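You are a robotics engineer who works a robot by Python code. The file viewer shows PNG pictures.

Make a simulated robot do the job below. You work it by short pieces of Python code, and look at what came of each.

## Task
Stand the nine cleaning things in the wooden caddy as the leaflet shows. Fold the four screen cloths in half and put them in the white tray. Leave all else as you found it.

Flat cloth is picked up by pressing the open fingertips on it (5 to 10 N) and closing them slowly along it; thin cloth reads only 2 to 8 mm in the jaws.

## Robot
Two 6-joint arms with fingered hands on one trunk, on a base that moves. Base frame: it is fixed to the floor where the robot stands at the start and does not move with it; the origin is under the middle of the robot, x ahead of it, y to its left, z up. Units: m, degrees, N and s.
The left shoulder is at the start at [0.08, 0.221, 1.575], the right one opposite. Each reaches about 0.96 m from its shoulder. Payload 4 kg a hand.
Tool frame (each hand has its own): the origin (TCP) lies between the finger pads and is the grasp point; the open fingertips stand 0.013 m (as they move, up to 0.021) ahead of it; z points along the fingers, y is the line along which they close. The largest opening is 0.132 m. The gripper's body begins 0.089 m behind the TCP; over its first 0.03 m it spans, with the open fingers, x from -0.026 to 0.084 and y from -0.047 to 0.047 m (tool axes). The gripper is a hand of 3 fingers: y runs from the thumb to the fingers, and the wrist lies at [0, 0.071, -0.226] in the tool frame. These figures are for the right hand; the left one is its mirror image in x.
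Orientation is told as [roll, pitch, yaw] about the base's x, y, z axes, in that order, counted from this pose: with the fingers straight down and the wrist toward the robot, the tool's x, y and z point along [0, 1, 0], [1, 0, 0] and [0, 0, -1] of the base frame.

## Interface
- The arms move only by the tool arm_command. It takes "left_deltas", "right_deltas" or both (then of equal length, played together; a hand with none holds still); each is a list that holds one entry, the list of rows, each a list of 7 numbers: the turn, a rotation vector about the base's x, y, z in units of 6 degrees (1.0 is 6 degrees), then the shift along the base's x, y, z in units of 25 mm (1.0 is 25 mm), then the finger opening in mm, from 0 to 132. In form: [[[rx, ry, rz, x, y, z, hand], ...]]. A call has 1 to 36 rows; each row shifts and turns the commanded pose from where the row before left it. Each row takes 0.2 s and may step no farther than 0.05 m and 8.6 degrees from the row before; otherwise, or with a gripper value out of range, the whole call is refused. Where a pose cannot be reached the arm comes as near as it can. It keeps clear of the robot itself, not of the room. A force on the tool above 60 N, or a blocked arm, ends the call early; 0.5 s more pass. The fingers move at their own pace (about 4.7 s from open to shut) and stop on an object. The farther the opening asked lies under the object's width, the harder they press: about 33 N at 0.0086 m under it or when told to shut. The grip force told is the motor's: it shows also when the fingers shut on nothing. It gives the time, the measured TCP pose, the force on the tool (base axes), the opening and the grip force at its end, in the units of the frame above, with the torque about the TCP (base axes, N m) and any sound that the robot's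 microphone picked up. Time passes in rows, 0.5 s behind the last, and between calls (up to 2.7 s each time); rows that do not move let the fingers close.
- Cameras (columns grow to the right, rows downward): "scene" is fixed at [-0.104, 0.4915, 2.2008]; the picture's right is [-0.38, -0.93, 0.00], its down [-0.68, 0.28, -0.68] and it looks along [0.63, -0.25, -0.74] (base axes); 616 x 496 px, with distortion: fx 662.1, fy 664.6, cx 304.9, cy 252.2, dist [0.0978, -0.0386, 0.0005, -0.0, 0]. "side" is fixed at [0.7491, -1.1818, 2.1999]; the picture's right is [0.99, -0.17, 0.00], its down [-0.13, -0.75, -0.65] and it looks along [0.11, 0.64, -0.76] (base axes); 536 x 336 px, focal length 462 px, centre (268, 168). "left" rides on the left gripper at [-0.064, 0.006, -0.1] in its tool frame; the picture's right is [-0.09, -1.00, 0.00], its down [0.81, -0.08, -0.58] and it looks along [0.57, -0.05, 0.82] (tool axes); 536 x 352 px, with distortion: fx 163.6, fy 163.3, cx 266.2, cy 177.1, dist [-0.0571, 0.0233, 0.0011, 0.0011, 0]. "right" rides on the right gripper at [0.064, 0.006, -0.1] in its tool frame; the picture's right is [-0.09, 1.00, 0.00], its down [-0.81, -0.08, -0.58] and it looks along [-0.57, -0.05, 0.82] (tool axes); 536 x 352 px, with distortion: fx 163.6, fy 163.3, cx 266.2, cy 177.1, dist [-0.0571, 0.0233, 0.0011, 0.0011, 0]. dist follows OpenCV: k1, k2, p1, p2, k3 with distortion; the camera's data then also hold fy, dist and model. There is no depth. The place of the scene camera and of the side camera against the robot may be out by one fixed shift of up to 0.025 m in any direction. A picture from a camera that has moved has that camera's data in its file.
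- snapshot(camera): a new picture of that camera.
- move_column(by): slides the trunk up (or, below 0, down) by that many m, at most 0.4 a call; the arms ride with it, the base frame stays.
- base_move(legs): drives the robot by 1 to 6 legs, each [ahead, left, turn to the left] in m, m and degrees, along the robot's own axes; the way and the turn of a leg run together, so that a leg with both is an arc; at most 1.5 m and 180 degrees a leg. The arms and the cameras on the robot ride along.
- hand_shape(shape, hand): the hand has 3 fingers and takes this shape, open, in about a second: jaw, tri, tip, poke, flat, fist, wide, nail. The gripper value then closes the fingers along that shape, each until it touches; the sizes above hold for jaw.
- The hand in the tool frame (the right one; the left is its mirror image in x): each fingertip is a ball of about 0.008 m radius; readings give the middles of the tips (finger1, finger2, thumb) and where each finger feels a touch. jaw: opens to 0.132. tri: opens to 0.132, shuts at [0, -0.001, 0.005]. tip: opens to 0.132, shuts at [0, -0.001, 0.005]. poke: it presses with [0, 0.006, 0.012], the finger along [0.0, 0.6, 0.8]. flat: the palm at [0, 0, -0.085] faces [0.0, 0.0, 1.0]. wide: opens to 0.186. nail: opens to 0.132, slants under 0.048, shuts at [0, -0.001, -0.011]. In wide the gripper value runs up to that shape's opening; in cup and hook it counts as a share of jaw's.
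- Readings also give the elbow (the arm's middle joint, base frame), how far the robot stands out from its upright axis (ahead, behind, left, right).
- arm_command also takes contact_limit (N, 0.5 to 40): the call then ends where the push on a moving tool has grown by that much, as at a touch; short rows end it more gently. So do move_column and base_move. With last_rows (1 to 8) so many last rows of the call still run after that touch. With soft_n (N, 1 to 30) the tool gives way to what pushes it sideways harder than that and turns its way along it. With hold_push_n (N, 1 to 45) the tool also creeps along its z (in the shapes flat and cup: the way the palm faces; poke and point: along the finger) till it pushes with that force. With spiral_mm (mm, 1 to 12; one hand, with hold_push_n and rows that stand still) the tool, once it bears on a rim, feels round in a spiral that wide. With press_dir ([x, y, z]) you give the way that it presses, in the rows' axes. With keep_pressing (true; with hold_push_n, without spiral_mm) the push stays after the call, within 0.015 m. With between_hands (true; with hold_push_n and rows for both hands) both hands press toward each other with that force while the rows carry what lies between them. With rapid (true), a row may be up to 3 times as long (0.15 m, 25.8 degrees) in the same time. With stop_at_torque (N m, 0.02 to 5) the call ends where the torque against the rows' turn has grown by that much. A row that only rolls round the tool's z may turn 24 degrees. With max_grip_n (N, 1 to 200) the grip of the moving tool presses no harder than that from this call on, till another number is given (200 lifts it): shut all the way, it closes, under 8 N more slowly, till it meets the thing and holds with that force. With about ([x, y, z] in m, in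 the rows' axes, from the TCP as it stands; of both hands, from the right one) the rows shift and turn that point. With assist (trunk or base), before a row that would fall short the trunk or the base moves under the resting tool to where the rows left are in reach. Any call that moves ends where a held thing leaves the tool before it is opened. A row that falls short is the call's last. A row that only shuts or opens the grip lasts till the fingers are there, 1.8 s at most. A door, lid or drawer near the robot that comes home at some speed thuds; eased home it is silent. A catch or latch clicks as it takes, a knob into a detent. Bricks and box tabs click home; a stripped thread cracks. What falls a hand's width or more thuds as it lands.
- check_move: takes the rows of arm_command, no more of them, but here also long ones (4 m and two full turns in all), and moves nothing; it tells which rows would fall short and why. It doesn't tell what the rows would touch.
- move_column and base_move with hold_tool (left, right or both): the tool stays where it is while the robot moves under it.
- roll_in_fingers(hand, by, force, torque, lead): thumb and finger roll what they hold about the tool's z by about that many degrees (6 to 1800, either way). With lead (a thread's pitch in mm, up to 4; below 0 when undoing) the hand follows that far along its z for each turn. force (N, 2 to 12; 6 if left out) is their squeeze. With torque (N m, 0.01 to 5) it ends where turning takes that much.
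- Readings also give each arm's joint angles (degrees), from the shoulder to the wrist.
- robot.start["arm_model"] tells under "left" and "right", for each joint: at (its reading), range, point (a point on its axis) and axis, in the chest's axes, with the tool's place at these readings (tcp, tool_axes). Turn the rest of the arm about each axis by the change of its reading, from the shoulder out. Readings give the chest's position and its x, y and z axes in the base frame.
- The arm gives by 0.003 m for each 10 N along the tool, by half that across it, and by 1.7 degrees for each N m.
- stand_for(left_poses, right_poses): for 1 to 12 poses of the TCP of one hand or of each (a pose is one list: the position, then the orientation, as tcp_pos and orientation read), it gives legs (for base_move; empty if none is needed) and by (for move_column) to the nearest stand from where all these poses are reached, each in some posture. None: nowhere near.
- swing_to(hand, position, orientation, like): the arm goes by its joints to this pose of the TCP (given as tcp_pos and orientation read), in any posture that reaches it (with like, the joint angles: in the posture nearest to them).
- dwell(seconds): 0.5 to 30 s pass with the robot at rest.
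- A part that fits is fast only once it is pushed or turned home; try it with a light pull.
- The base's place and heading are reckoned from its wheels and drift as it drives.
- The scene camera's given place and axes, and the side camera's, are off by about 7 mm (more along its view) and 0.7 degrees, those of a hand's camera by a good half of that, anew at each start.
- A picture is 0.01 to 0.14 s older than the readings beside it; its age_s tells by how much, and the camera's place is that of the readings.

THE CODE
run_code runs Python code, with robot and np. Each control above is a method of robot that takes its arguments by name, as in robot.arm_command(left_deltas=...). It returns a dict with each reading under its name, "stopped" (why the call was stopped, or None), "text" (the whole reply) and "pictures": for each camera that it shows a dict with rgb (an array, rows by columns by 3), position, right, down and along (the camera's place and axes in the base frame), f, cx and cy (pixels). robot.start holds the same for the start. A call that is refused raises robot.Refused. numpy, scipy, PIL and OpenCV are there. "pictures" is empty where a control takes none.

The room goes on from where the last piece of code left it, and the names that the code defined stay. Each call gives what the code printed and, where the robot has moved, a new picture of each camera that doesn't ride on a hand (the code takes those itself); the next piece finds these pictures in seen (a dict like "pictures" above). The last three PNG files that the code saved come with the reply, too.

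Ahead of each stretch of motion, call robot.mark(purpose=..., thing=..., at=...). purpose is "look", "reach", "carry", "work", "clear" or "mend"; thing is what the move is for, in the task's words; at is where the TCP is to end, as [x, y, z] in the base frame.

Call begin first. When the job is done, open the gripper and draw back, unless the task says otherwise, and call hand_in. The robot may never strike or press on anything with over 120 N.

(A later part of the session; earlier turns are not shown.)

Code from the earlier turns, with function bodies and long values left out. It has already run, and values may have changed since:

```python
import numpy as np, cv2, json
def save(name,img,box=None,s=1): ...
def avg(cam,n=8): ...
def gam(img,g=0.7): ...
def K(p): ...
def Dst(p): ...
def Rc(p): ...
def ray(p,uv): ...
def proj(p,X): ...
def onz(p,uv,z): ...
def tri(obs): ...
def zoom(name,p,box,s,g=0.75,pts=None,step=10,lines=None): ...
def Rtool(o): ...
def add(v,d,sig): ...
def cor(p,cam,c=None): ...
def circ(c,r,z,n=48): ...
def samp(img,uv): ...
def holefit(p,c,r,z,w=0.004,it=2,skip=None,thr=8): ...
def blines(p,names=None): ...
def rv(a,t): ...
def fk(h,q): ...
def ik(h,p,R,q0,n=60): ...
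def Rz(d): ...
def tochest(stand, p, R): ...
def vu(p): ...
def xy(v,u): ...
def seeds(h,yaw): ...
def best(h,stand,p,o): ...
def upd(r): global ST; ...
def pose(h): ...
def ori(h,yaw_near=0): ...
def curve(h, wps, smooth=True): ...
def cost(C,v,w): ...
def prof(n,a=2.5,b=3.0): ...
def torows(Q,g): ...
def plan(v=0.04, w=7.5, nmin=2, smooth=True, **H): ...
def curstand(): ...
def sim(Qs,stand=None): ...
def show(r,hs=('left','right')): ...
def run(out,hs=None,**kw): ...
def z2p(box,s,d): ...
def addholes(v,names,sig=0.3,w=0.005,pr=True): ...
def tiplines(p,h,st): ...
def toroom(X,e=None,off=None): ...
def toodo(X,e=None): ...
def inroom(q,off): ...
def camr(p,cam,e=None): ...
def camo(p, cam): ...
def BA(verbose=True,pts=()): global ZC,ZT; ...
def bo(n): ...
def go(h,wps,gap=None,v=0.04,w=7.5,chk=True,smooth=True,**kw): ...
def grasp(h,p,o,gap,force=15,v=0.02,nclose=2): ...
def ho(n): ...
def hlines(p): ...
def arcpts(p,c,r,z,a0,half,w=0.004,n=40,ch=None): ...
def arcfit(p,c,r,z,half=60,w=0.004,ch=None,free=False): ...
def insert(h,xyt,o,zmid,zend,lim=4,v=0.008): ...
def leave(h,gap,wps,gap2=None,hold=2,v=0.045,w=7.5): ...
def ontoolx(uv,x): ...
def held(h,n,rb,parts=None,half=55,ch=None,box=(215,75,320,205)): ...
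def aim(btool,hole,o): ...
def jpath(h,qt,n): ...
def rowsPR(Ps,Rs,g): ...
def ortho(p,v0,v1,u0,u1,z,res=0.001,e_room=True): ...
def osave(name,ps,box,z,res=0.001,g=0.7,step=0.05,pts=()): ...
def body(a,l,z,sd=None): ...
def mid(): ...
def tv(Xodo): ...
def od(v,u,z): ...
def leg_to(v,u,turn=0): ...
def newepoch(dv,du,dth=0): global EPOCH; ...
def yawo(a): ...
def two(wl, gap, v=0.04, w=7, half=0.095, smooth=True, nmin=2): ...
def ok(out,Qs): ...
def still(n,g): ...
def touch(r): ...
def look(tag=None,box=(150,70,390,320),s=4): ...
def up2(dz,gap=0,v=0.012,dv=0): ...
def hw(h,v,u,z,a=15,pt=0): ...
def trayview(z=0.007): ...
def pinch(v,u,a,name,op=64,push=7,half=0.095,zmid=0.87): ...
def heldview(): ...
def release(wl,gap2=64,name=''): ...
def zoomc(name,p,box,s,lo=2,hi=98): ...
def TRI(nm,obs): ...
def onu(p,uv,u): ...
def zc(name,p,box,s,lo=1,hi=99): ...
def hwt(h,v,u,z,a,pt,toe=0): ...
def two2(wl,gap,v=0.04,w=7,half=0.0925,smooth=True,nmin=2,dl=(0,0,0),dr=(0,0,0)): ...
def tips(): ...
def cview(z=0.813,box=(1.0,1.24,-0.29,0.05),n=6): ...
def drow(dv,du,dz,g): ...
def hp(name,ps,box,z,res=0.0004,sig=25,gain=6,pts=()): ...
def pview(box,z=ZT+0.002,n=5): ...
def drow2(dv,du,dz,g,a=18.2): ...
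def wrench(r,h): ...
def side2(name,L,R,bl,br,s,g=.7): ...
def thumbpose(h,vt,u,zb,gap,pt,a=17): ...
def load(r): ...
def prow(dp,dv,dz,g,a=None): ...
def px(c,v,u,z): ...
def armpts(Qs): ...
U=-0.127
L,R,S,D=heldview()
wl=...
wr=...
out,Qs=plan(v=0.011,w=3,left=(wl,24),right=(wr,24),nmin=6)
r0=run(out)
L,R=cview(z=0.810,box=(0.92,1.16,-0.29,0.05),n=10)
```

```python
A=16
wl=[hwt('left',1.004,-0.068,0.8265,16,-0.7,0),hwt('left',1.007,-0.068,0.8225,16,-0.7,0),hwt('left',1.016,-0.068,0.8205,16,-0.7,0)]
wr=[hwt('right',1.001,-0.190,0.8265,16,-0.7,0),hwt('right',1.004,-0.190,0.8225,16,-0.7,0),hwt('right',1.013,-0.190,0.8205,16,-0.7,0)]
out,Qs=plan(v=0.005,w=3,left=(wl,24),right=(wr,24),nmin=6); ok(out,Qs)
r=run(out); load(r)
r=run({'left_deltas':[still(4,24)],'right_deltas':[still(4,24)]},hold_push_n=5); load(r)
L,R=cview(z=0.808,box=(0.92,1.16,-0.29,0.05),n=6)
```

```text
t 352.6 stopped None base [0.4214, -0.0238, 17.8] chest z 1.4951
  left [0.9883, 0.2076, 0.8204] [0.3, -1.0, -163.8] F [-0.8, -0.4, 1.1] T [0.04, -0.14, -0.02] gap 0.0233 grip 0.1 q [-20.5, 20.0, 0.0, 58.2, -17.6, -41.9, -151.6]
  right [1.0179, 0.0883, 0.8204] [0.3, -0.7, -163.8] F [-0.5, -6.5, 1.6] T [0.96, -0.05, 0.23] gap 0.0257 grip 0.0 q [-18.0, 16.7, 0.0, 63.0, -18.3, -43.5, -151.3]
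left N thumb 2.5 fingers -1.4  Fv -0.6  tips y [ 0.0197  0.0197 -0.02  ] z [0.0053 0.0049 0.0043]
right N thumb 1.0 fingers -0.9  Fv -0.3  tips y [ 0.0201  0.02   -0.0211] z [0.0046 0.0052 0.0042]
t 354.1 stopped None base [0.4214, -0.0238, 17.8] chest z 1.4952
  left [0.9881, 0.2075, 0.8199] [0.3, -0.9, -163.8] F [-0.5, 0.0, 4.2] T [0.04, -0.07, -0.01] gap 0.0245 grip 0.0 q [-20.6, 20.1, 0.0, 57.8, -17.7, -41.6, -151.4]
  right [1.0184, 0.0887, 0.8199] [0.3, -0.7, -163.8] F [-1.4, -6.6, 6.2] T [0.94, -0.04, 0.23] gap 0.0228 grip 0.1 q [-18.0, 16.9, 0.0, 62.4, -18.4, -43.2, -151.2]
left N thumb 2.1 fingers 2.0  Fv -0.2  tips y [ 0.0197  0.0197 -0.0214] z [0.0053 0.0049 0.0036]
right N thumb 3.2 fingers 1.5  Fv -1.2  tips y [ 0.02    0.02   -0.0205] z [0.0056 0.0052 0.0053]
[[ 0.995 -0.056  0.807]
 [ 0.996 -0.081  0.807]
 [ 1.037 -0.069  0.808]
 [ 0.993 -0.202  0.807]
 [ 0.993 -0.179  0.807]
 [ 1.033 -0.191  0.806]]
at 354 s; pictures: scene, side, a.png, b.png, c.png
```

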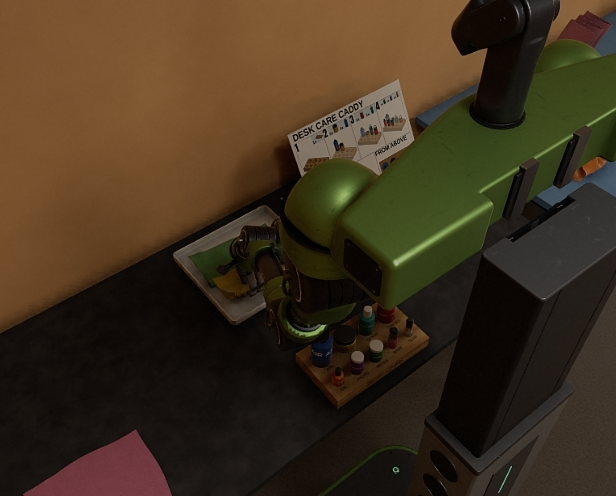

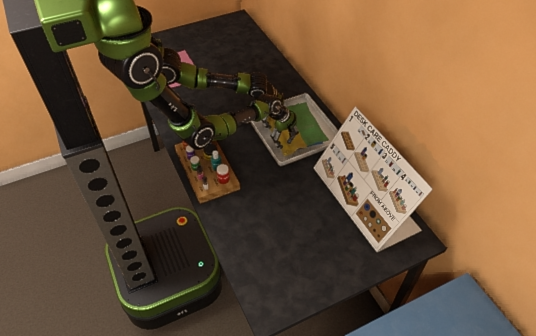

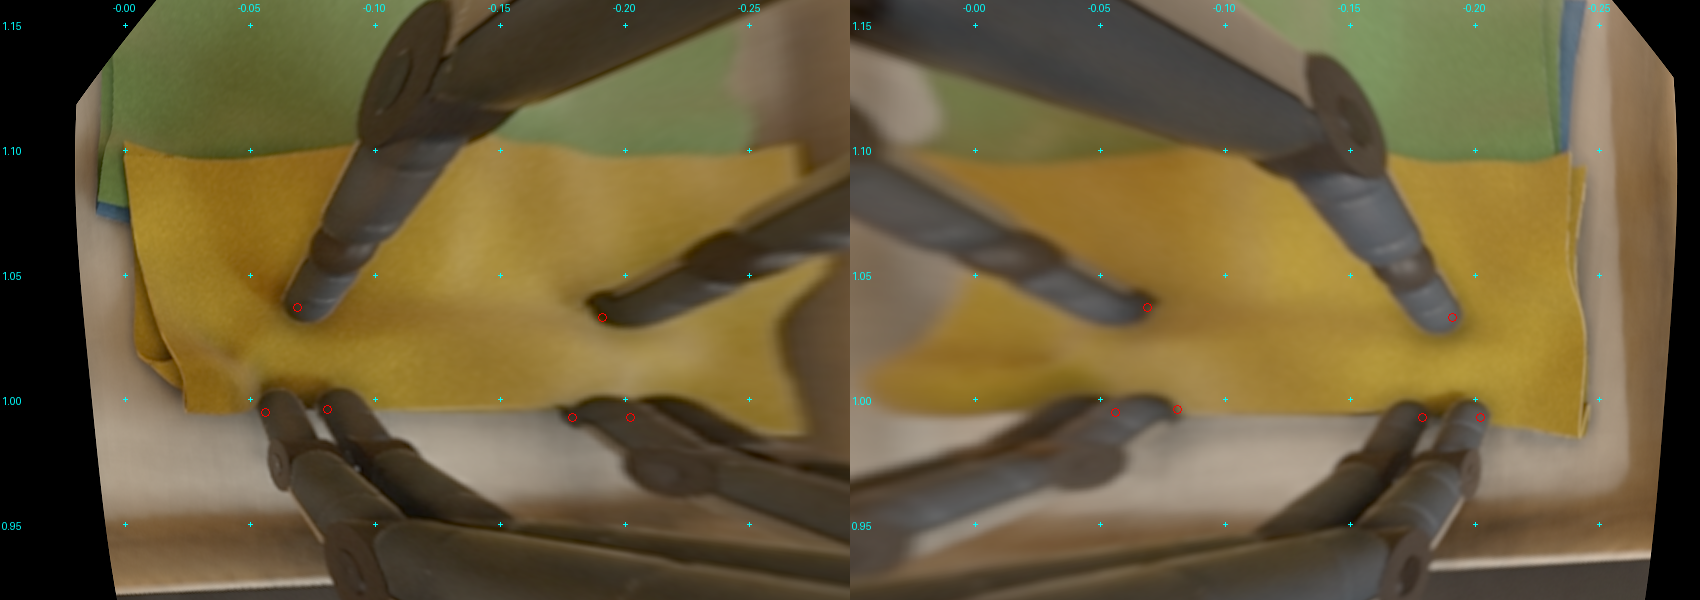

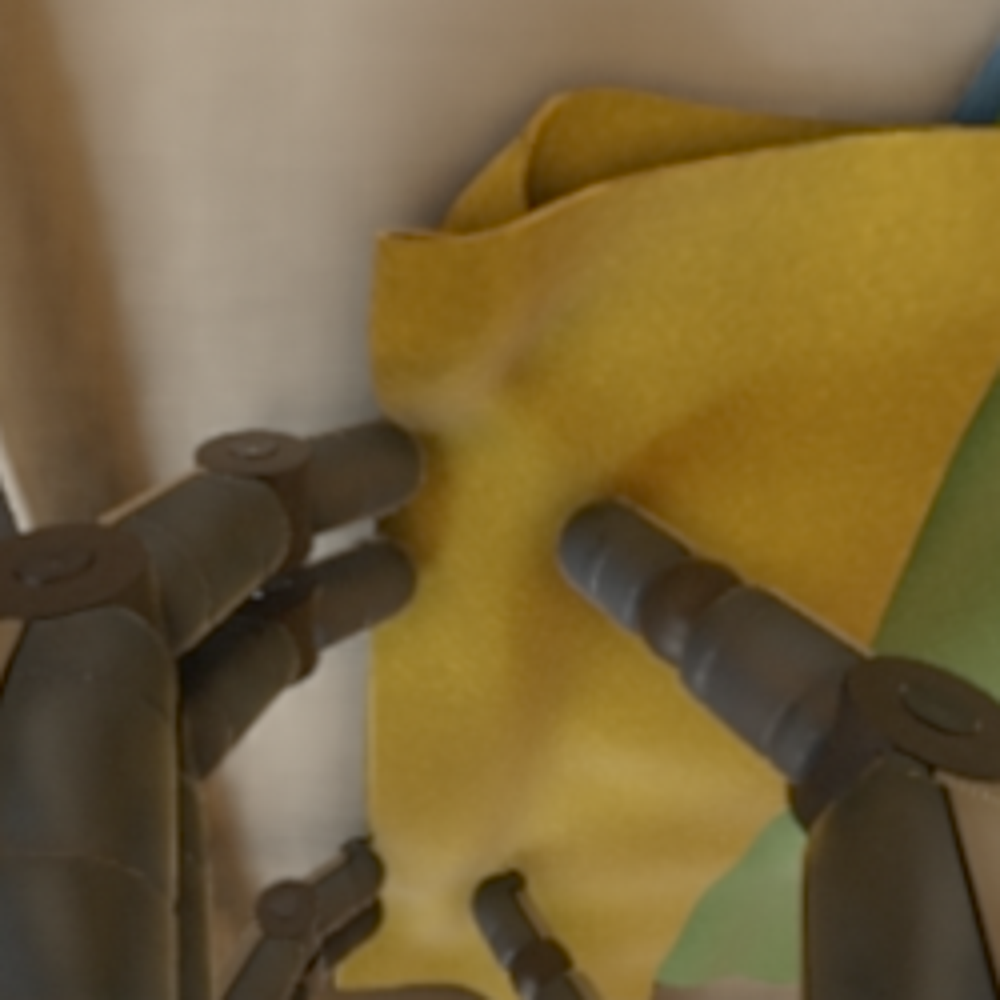

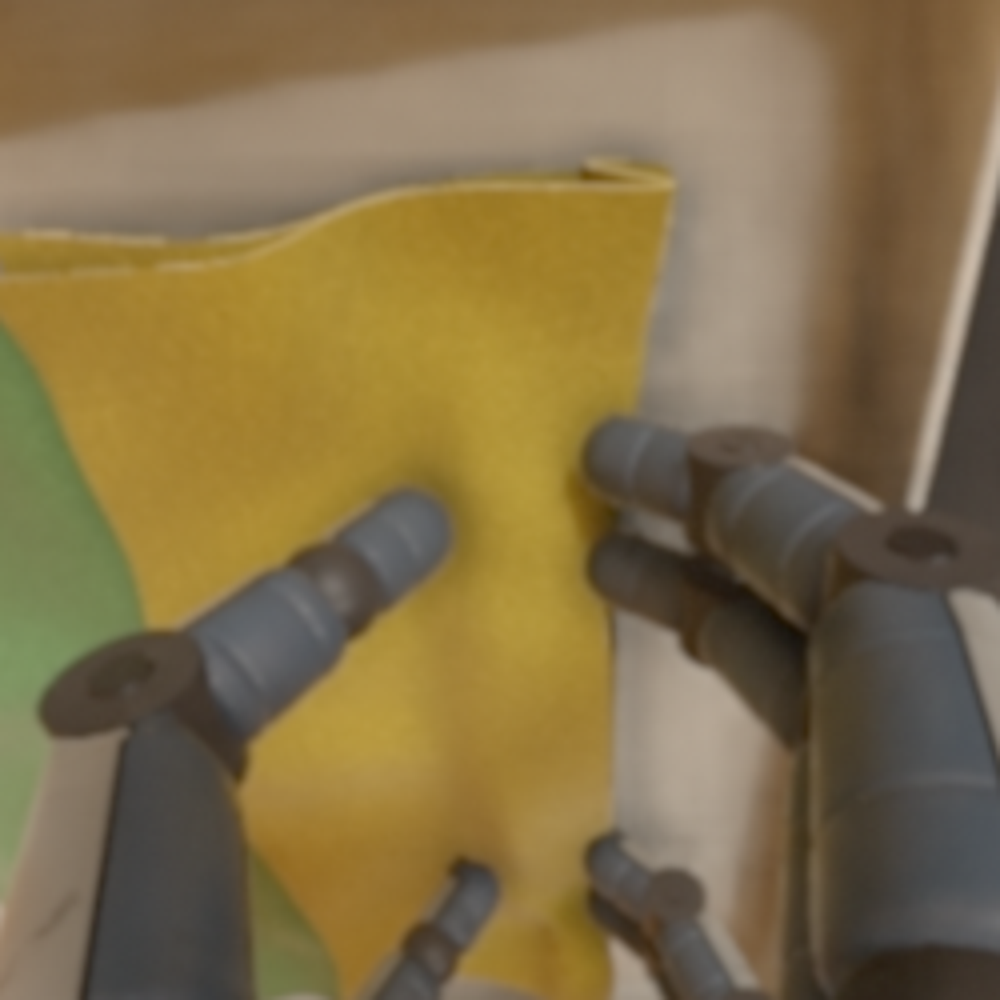

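```python
L=avg('left',14); R=avg('right',14); S=avg('scene',10)
print(tips())
hp('a.png',[camr(L,'left'),camr(R,'right')],(0.95,1.12,-0.27,0.04),0.808,res=0.0003,gain=4,sig=12,pts=tips()[:,:2])
side2('b.png',L,R,(215,45,305,205),(255,60,345,220),7)
zc('c.png',S,(195,255,255,310),15)
```

```text
[[ 0.995 -0.056  0.807]
 [ 0.996 -0.081  0.807]
 [ 1.037 -0.069  0.808]
 [ 0.993 -0.202  0.807]
 [ 0.993 -0.179  0.807]
 [ 1.033 -0.191  0.806]]
at 354 s; pictures: a.png, b.png, c.png
```

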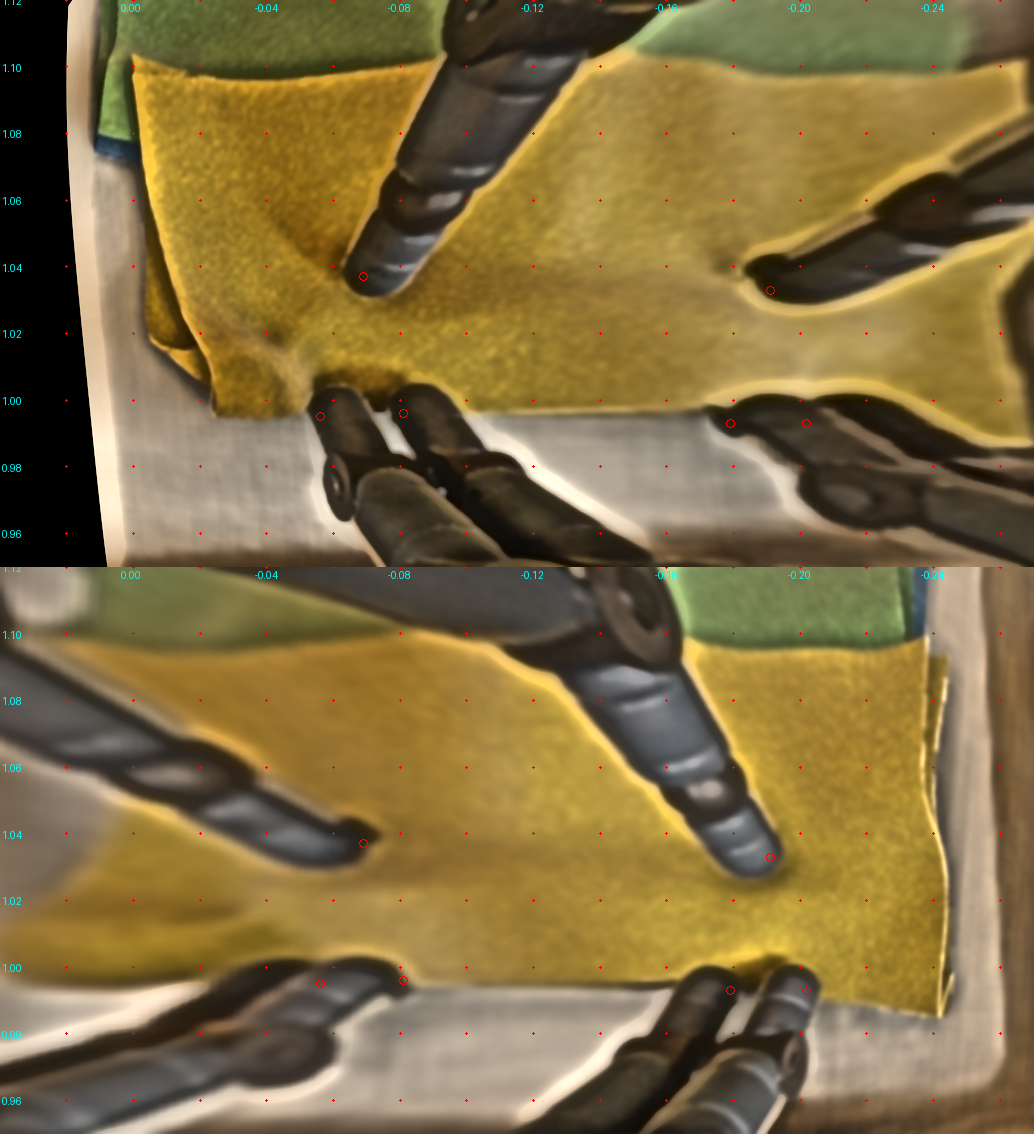

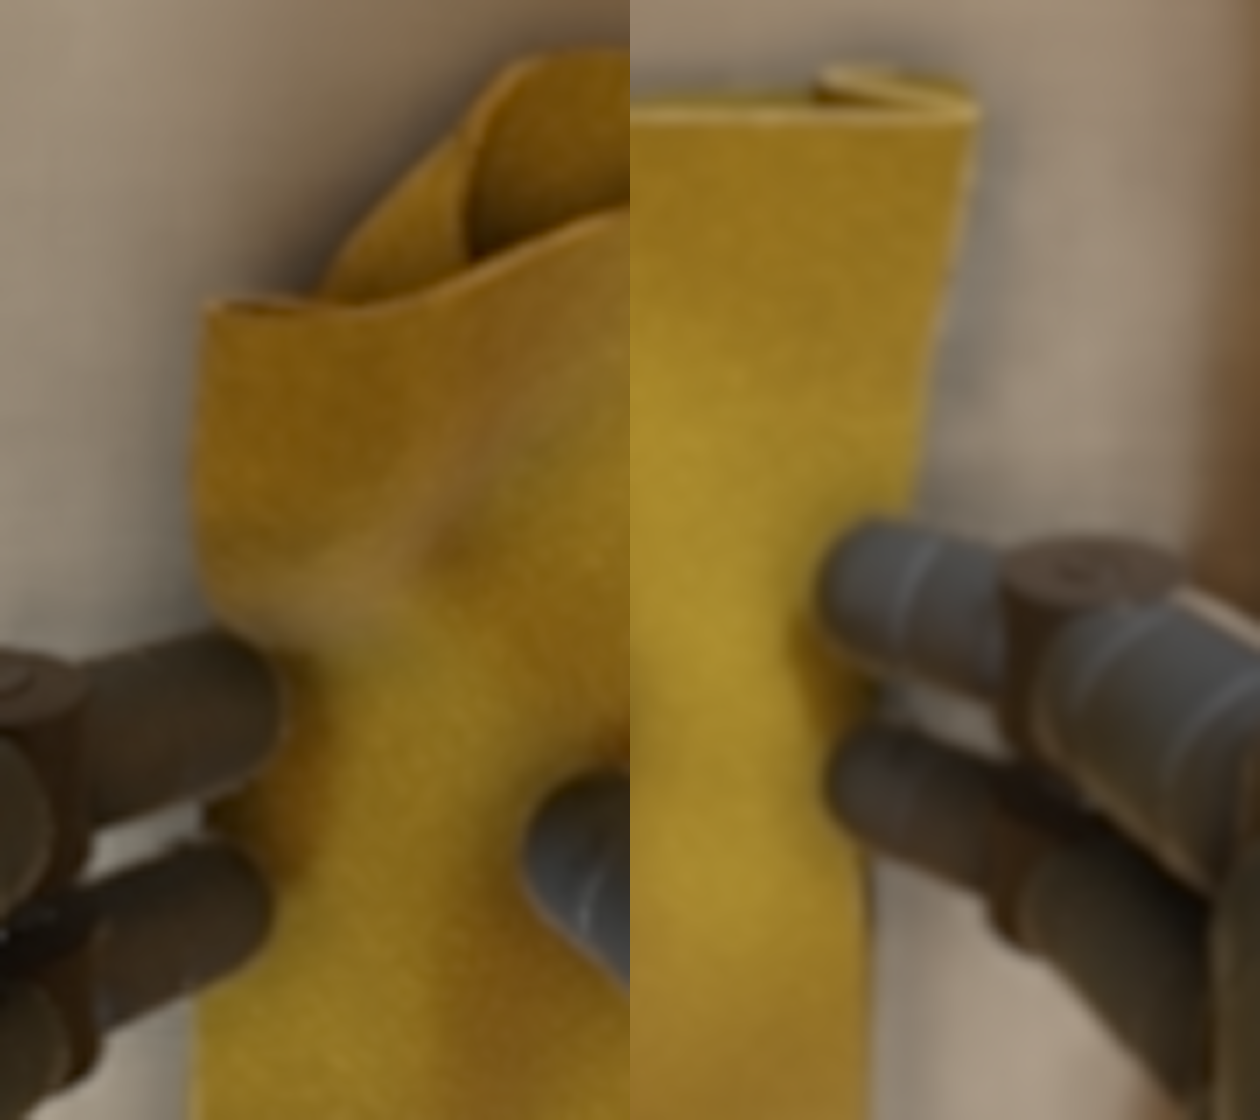

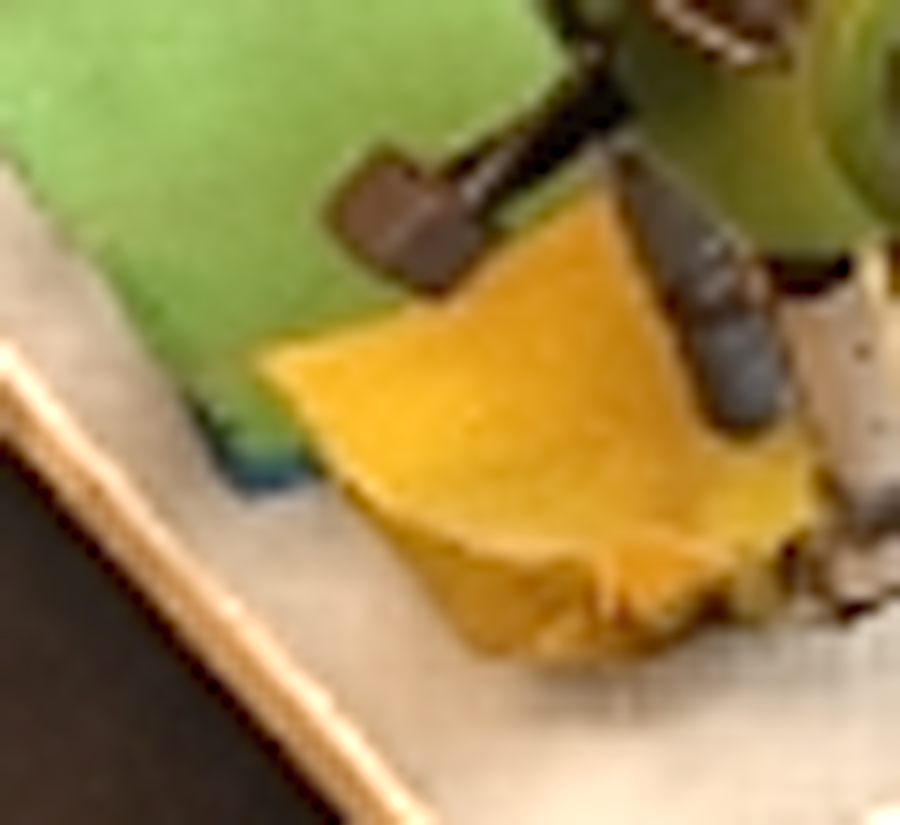

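```python
A=16
rows=[prow(0.8,0,0,24)]+still(1,24)+[prow(0,-0.002,0,g) for g in(28,32,36,40,44)]+still(1,44)
robot.mark(purpose='mend',thing='yellow screen cloth',at=[*map(float,od(1.005,-0.13,0.82))])
r=run({'left_deltas':[rows],'right_deltas':[rows]},hold_push_n=5); load(r)
L,R=cview(z=0.808,box=(0.92,1.16,-0.29,0.05),n=8)
```

```text
t 356.4 stopped None base [0.4214, -0.0238, 17.8] chest z 1.4952
  left [0.98, 0.2051, 0.8197] [0.3, 0.2, -163.7] F [0.6, 0.0, 4.1] T [0.12, -0.18, 0.0] gap 0.0458 grip 0.1 q [-21.1, 17.7, 0.0, 61.1, -18.7, -41.7, -150.4]
  right [1.0093, 0.0861, 0.8187] [0.2, 0.3, -163.8] F [0.9, -6.5, 5.2] T [0.98, -0.07, 0.25] gap 0.0463 grip 0.1 q [-18.6, 14.7, 0.0, 65.3, -19.3, -42.9, -150.2]
left N thumb 3.8 fingers 0.3  Fv 0.8  tips y [ 0.0301  0.0302 -0.0338] z [0.0045 0.0061 0.005 ]
right N thumb 2.5 fingers 1.2  Fv 1.0  tips y [ 0.0303  0.0306 -0.0342] z [0.0045 0.005  0.004 ]
[[ 0.977 -0.056  0.807]
 [ 0.977 -0.081  0.806]
 [ 1.041 -0.067  0.807]
 [ 0.973 -0.202  0.806]
 [ 0.973 -0.179  0.805]
 [ 1.038 -0.19   0.807]]
at 356 s; pictures: scene, side, a.png, b.png, c.png
```

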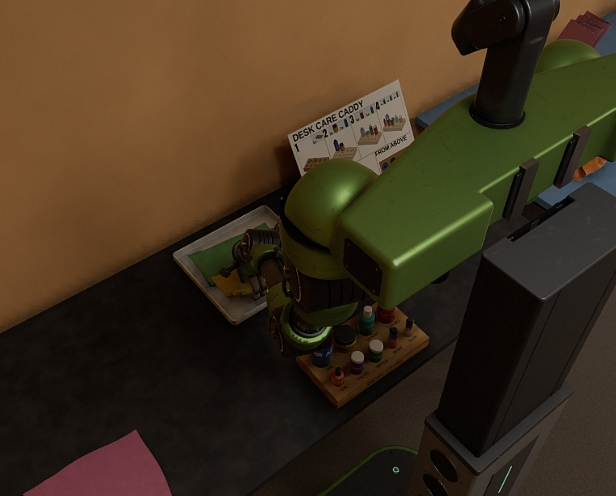

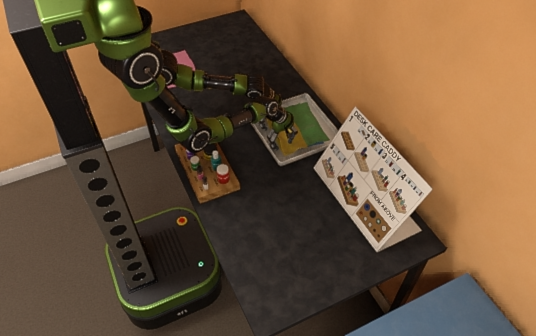

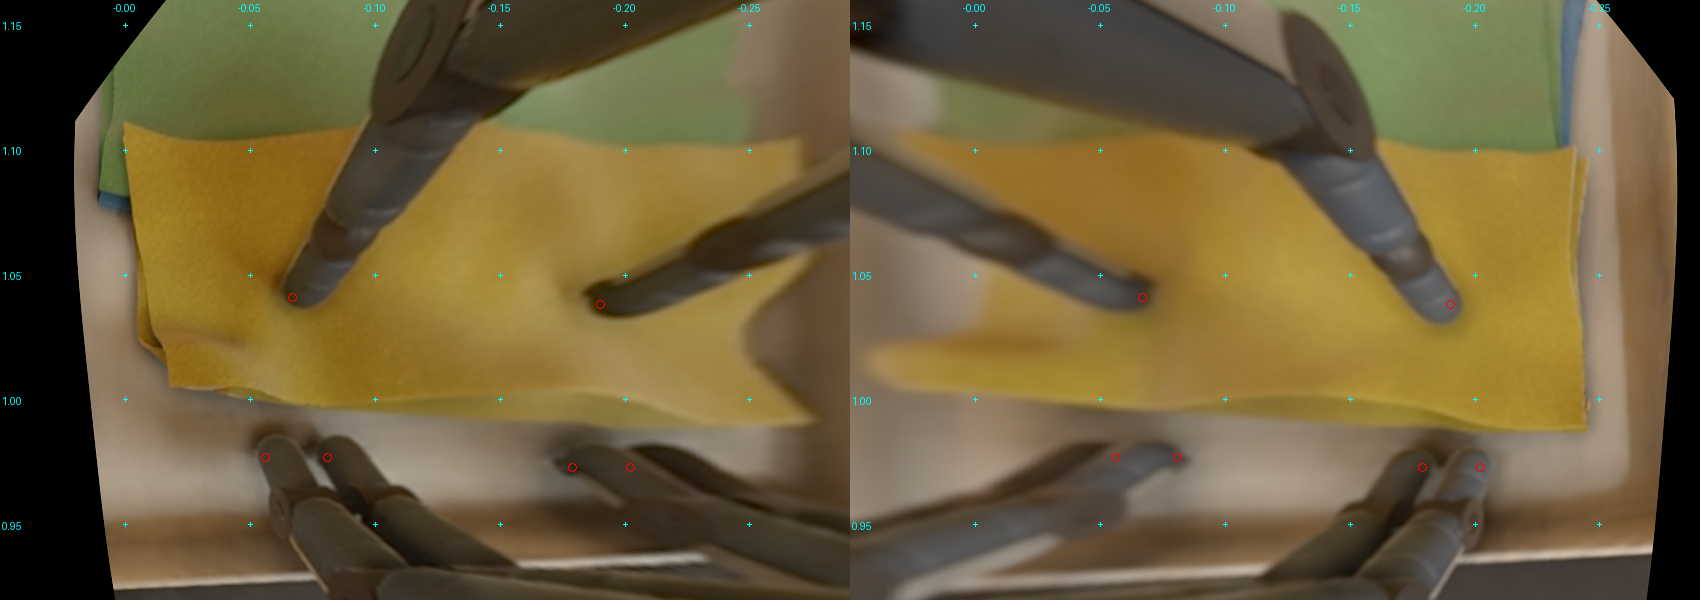

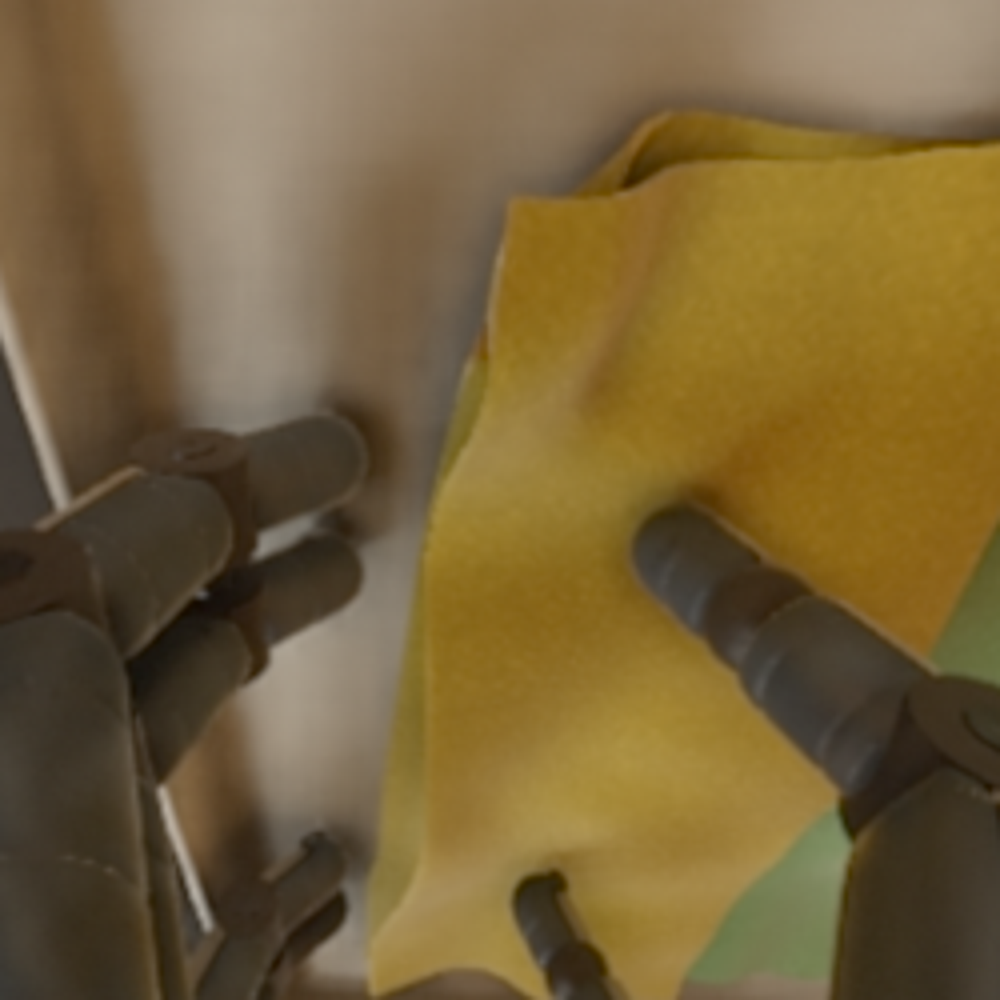

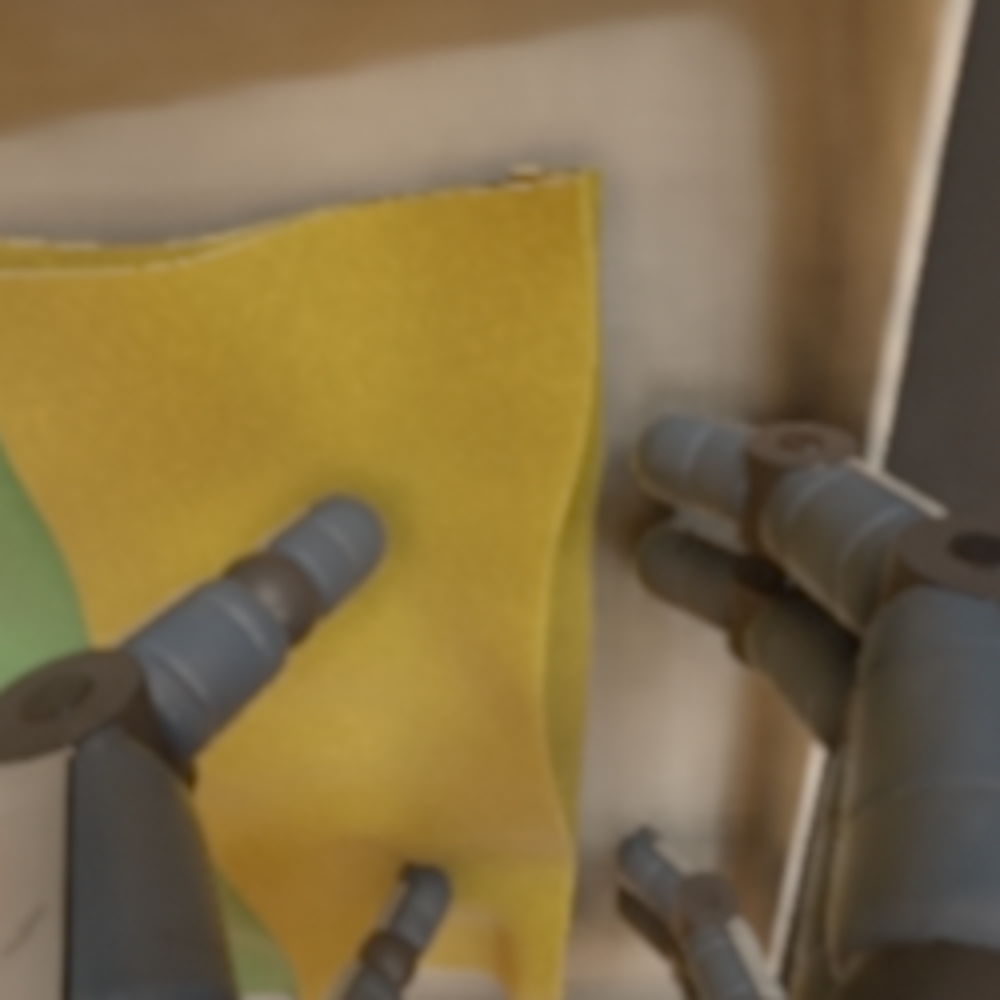

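```python
wl=[hwt('left',1.008,-0.066,0.834,16,0,0),hwt('left',1.008,-0.045,0.852,16,0,0),hwt('left',1.008,-0.028,0.858,16,0,0)]
wr=[hwt('right',1.005,-0.189,0.833,16,0,0),hwt('right',1.009,-0.168,0.845,16,0,0),hwt('right',1.011,-0.152,0.838,16,0,0)]
out,Qs=plan(v=0.008,w=3,left=(wl,24),right=(wr,14),nmin=9); sim(Qs); ok(out,Qs)
for h in('left','right'):
    for k in range(2): out[h+'_deltas'][0][k][6]=44.
    out[h+'_deltas'][0]+=still(2,out[h+'_deltas'][0][-1][6])
robot.mark(purpose='mend',thing='yellow screen cloth',at=[*map(float,od(1.011,-0.152,0.82))])
r0=run(out)
BASE={h:(np.array(r0[h+'_mean force']),np.array(r0[h+'_torque'])) for h in('left','right')}
L,R=cview(z=0.808,box=(0.92,1.16,-0.29,0.05),n=10)
hp('a.png',[camr(L,'left'),camr(R,'right')],(0.95,1.12,-0.27,0.04),0.808,res=0.0003,gain=4,sig=12,pts=tips()[:,:2])
```

```text
left rows 10 min margin 12 at 10 max err 0.0001 elbow z 1.14 q end [ -16.   15.   71.  -13.  -48. -160.]
right rows 10 min margin 20 at 3 max err 0.0001 elbow z 1.14 q end [ -22.   19.   63.  -21.  -46. -147.]
t 358.9 stopped None base [0.4214, -0.0238, 17.8] chest z 1.4951
  left [0.9686, 0.2435, 0.8551] [0.0, -0.3, -163.7] F [0.4, -0.7, -0.3] T [0.11, 0.04, 0.0] gap 0.0238 grip 0.1 q [-16.6, 14.2, 0.0, 72.3, -12.9, -48.4, -159.6]
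  right [1.0053, 0.1252, 0.8368] [-0.1, -0.1, -163.3] F [0.0, -6.8, 1.8] T [1.01, 0.04, 0.27] gap 0.0137 grip 0.0 q [-22.3, 17.6, 0.0, 64.3, -20.5, -46.2, -147.2]
[[ 0.986 -0.017  0.842]
 [ 0.986 -0.04   0.841]
 [ 1.027 -0.028  0.843]
 [ 0.995 -0.165  0.824]
 [ 0.995 -0.14   0.824]
 [ 1.027 -0.152  0.825]]
at 359 s; pictures: scene, side, b.png, c.png, a.png
```

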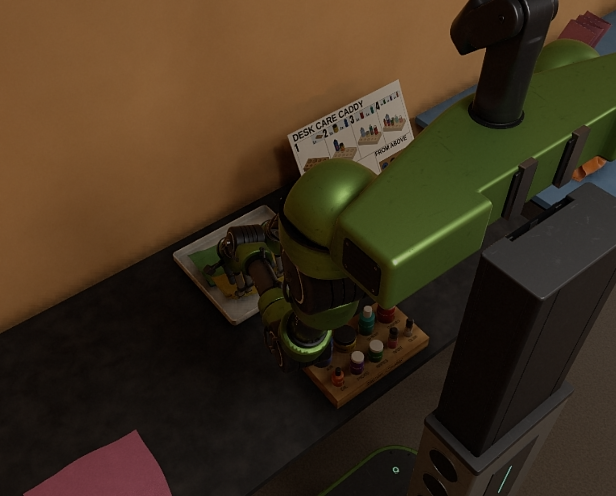

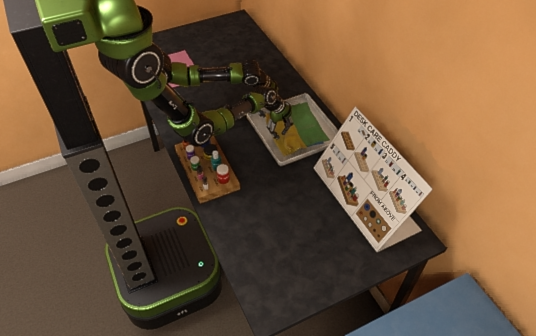

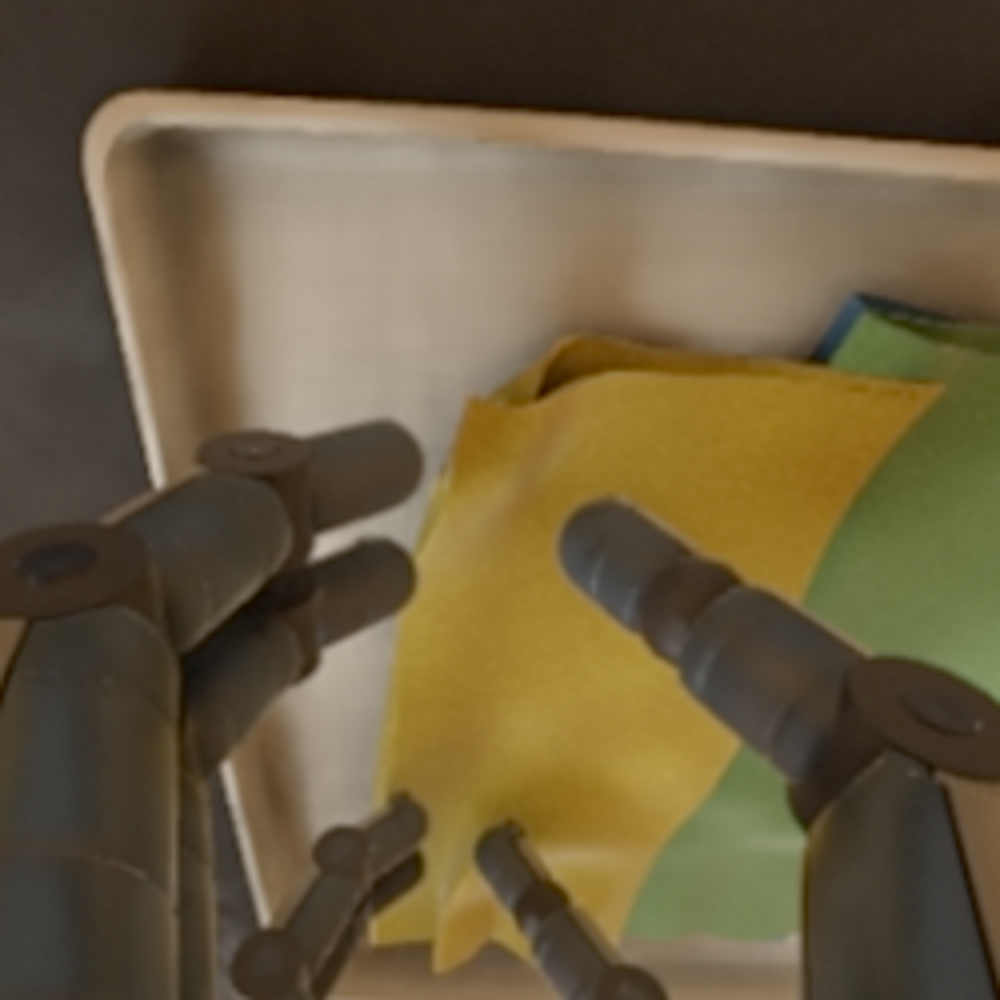

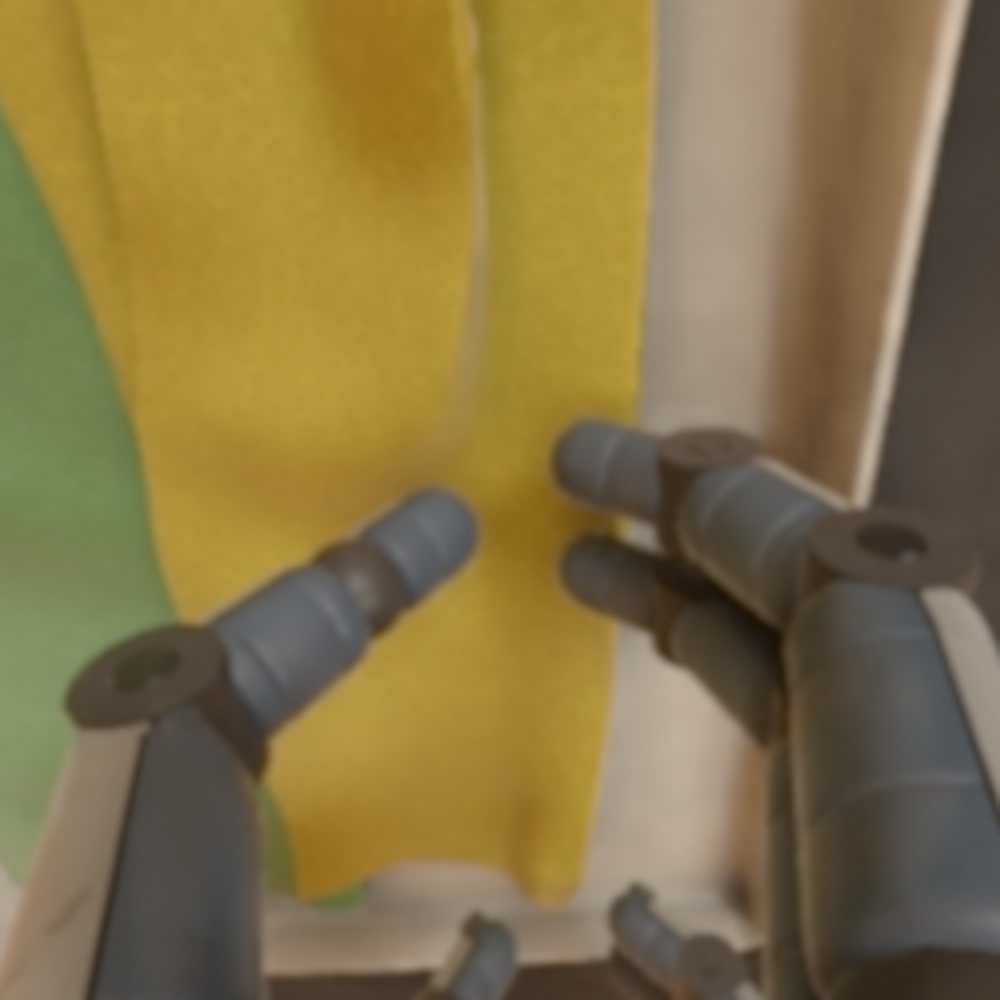

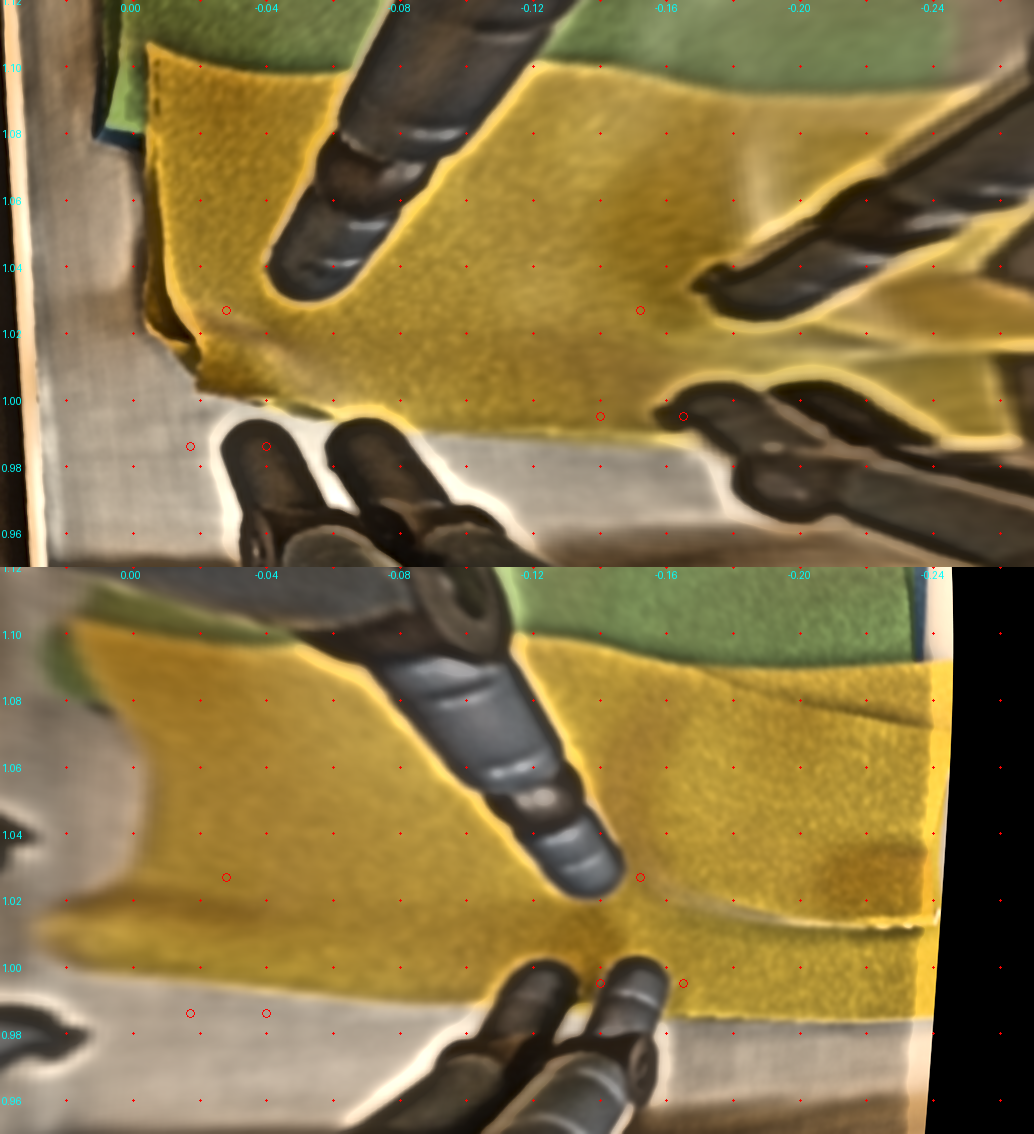

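```python
wr=[hwt('right',1.014,-0.165,0.849,16,0,0),hwt('right',1.017,-0.198,0.849,16,-0.3,0),hwt('right',1.017,-0.205,0.8215,16,-0.5,0)]
out,Qs=plan(v=0.011,w=3,right=(wr,16),nmin=8); sim(Qs); ok(out,Qs)
robot.mark(purpose='mend',thing='yellow screen cloth',at=[*map(float,od(1.017,-0.205,0.82))])
r=run(out)
L,R=cview(z=0.808,box=(0.92,1.16,-0.29,0.05),n=8)
```

```text
right rows 10 min margin 17 at 7 max err 0.0001 elbow z 1.15 q end [ -16.   17.   62.  -16.  -42. -154.]
t 361.3 stopped None base [0.4214, -0.0238, 17.8] chest z 1.4951
  right [1.0264, 0.0748, 0.8212] [-0.1, -0.9, -163.7] F [0.0, -6.5, 1.5] T [0.96, 0.01, 0.26] gap 0.0154 grip 0.0 q [-15.9, 16.5, 0.0, 63.5, -16.0, -43.1, -154.5]
[[ 0.986 -0.017  0.842]
 [ 0.986 -0.04   0.841]
 [ 1.027 -0.028  0.843]
 [ 1.    -0.218  0.809]
 [ 1.    -0.194  0.808]
 [ 1.035 -0.206  0.809]]
at 361 s; pictures: scene, side, a.png, b.png, c.png
```

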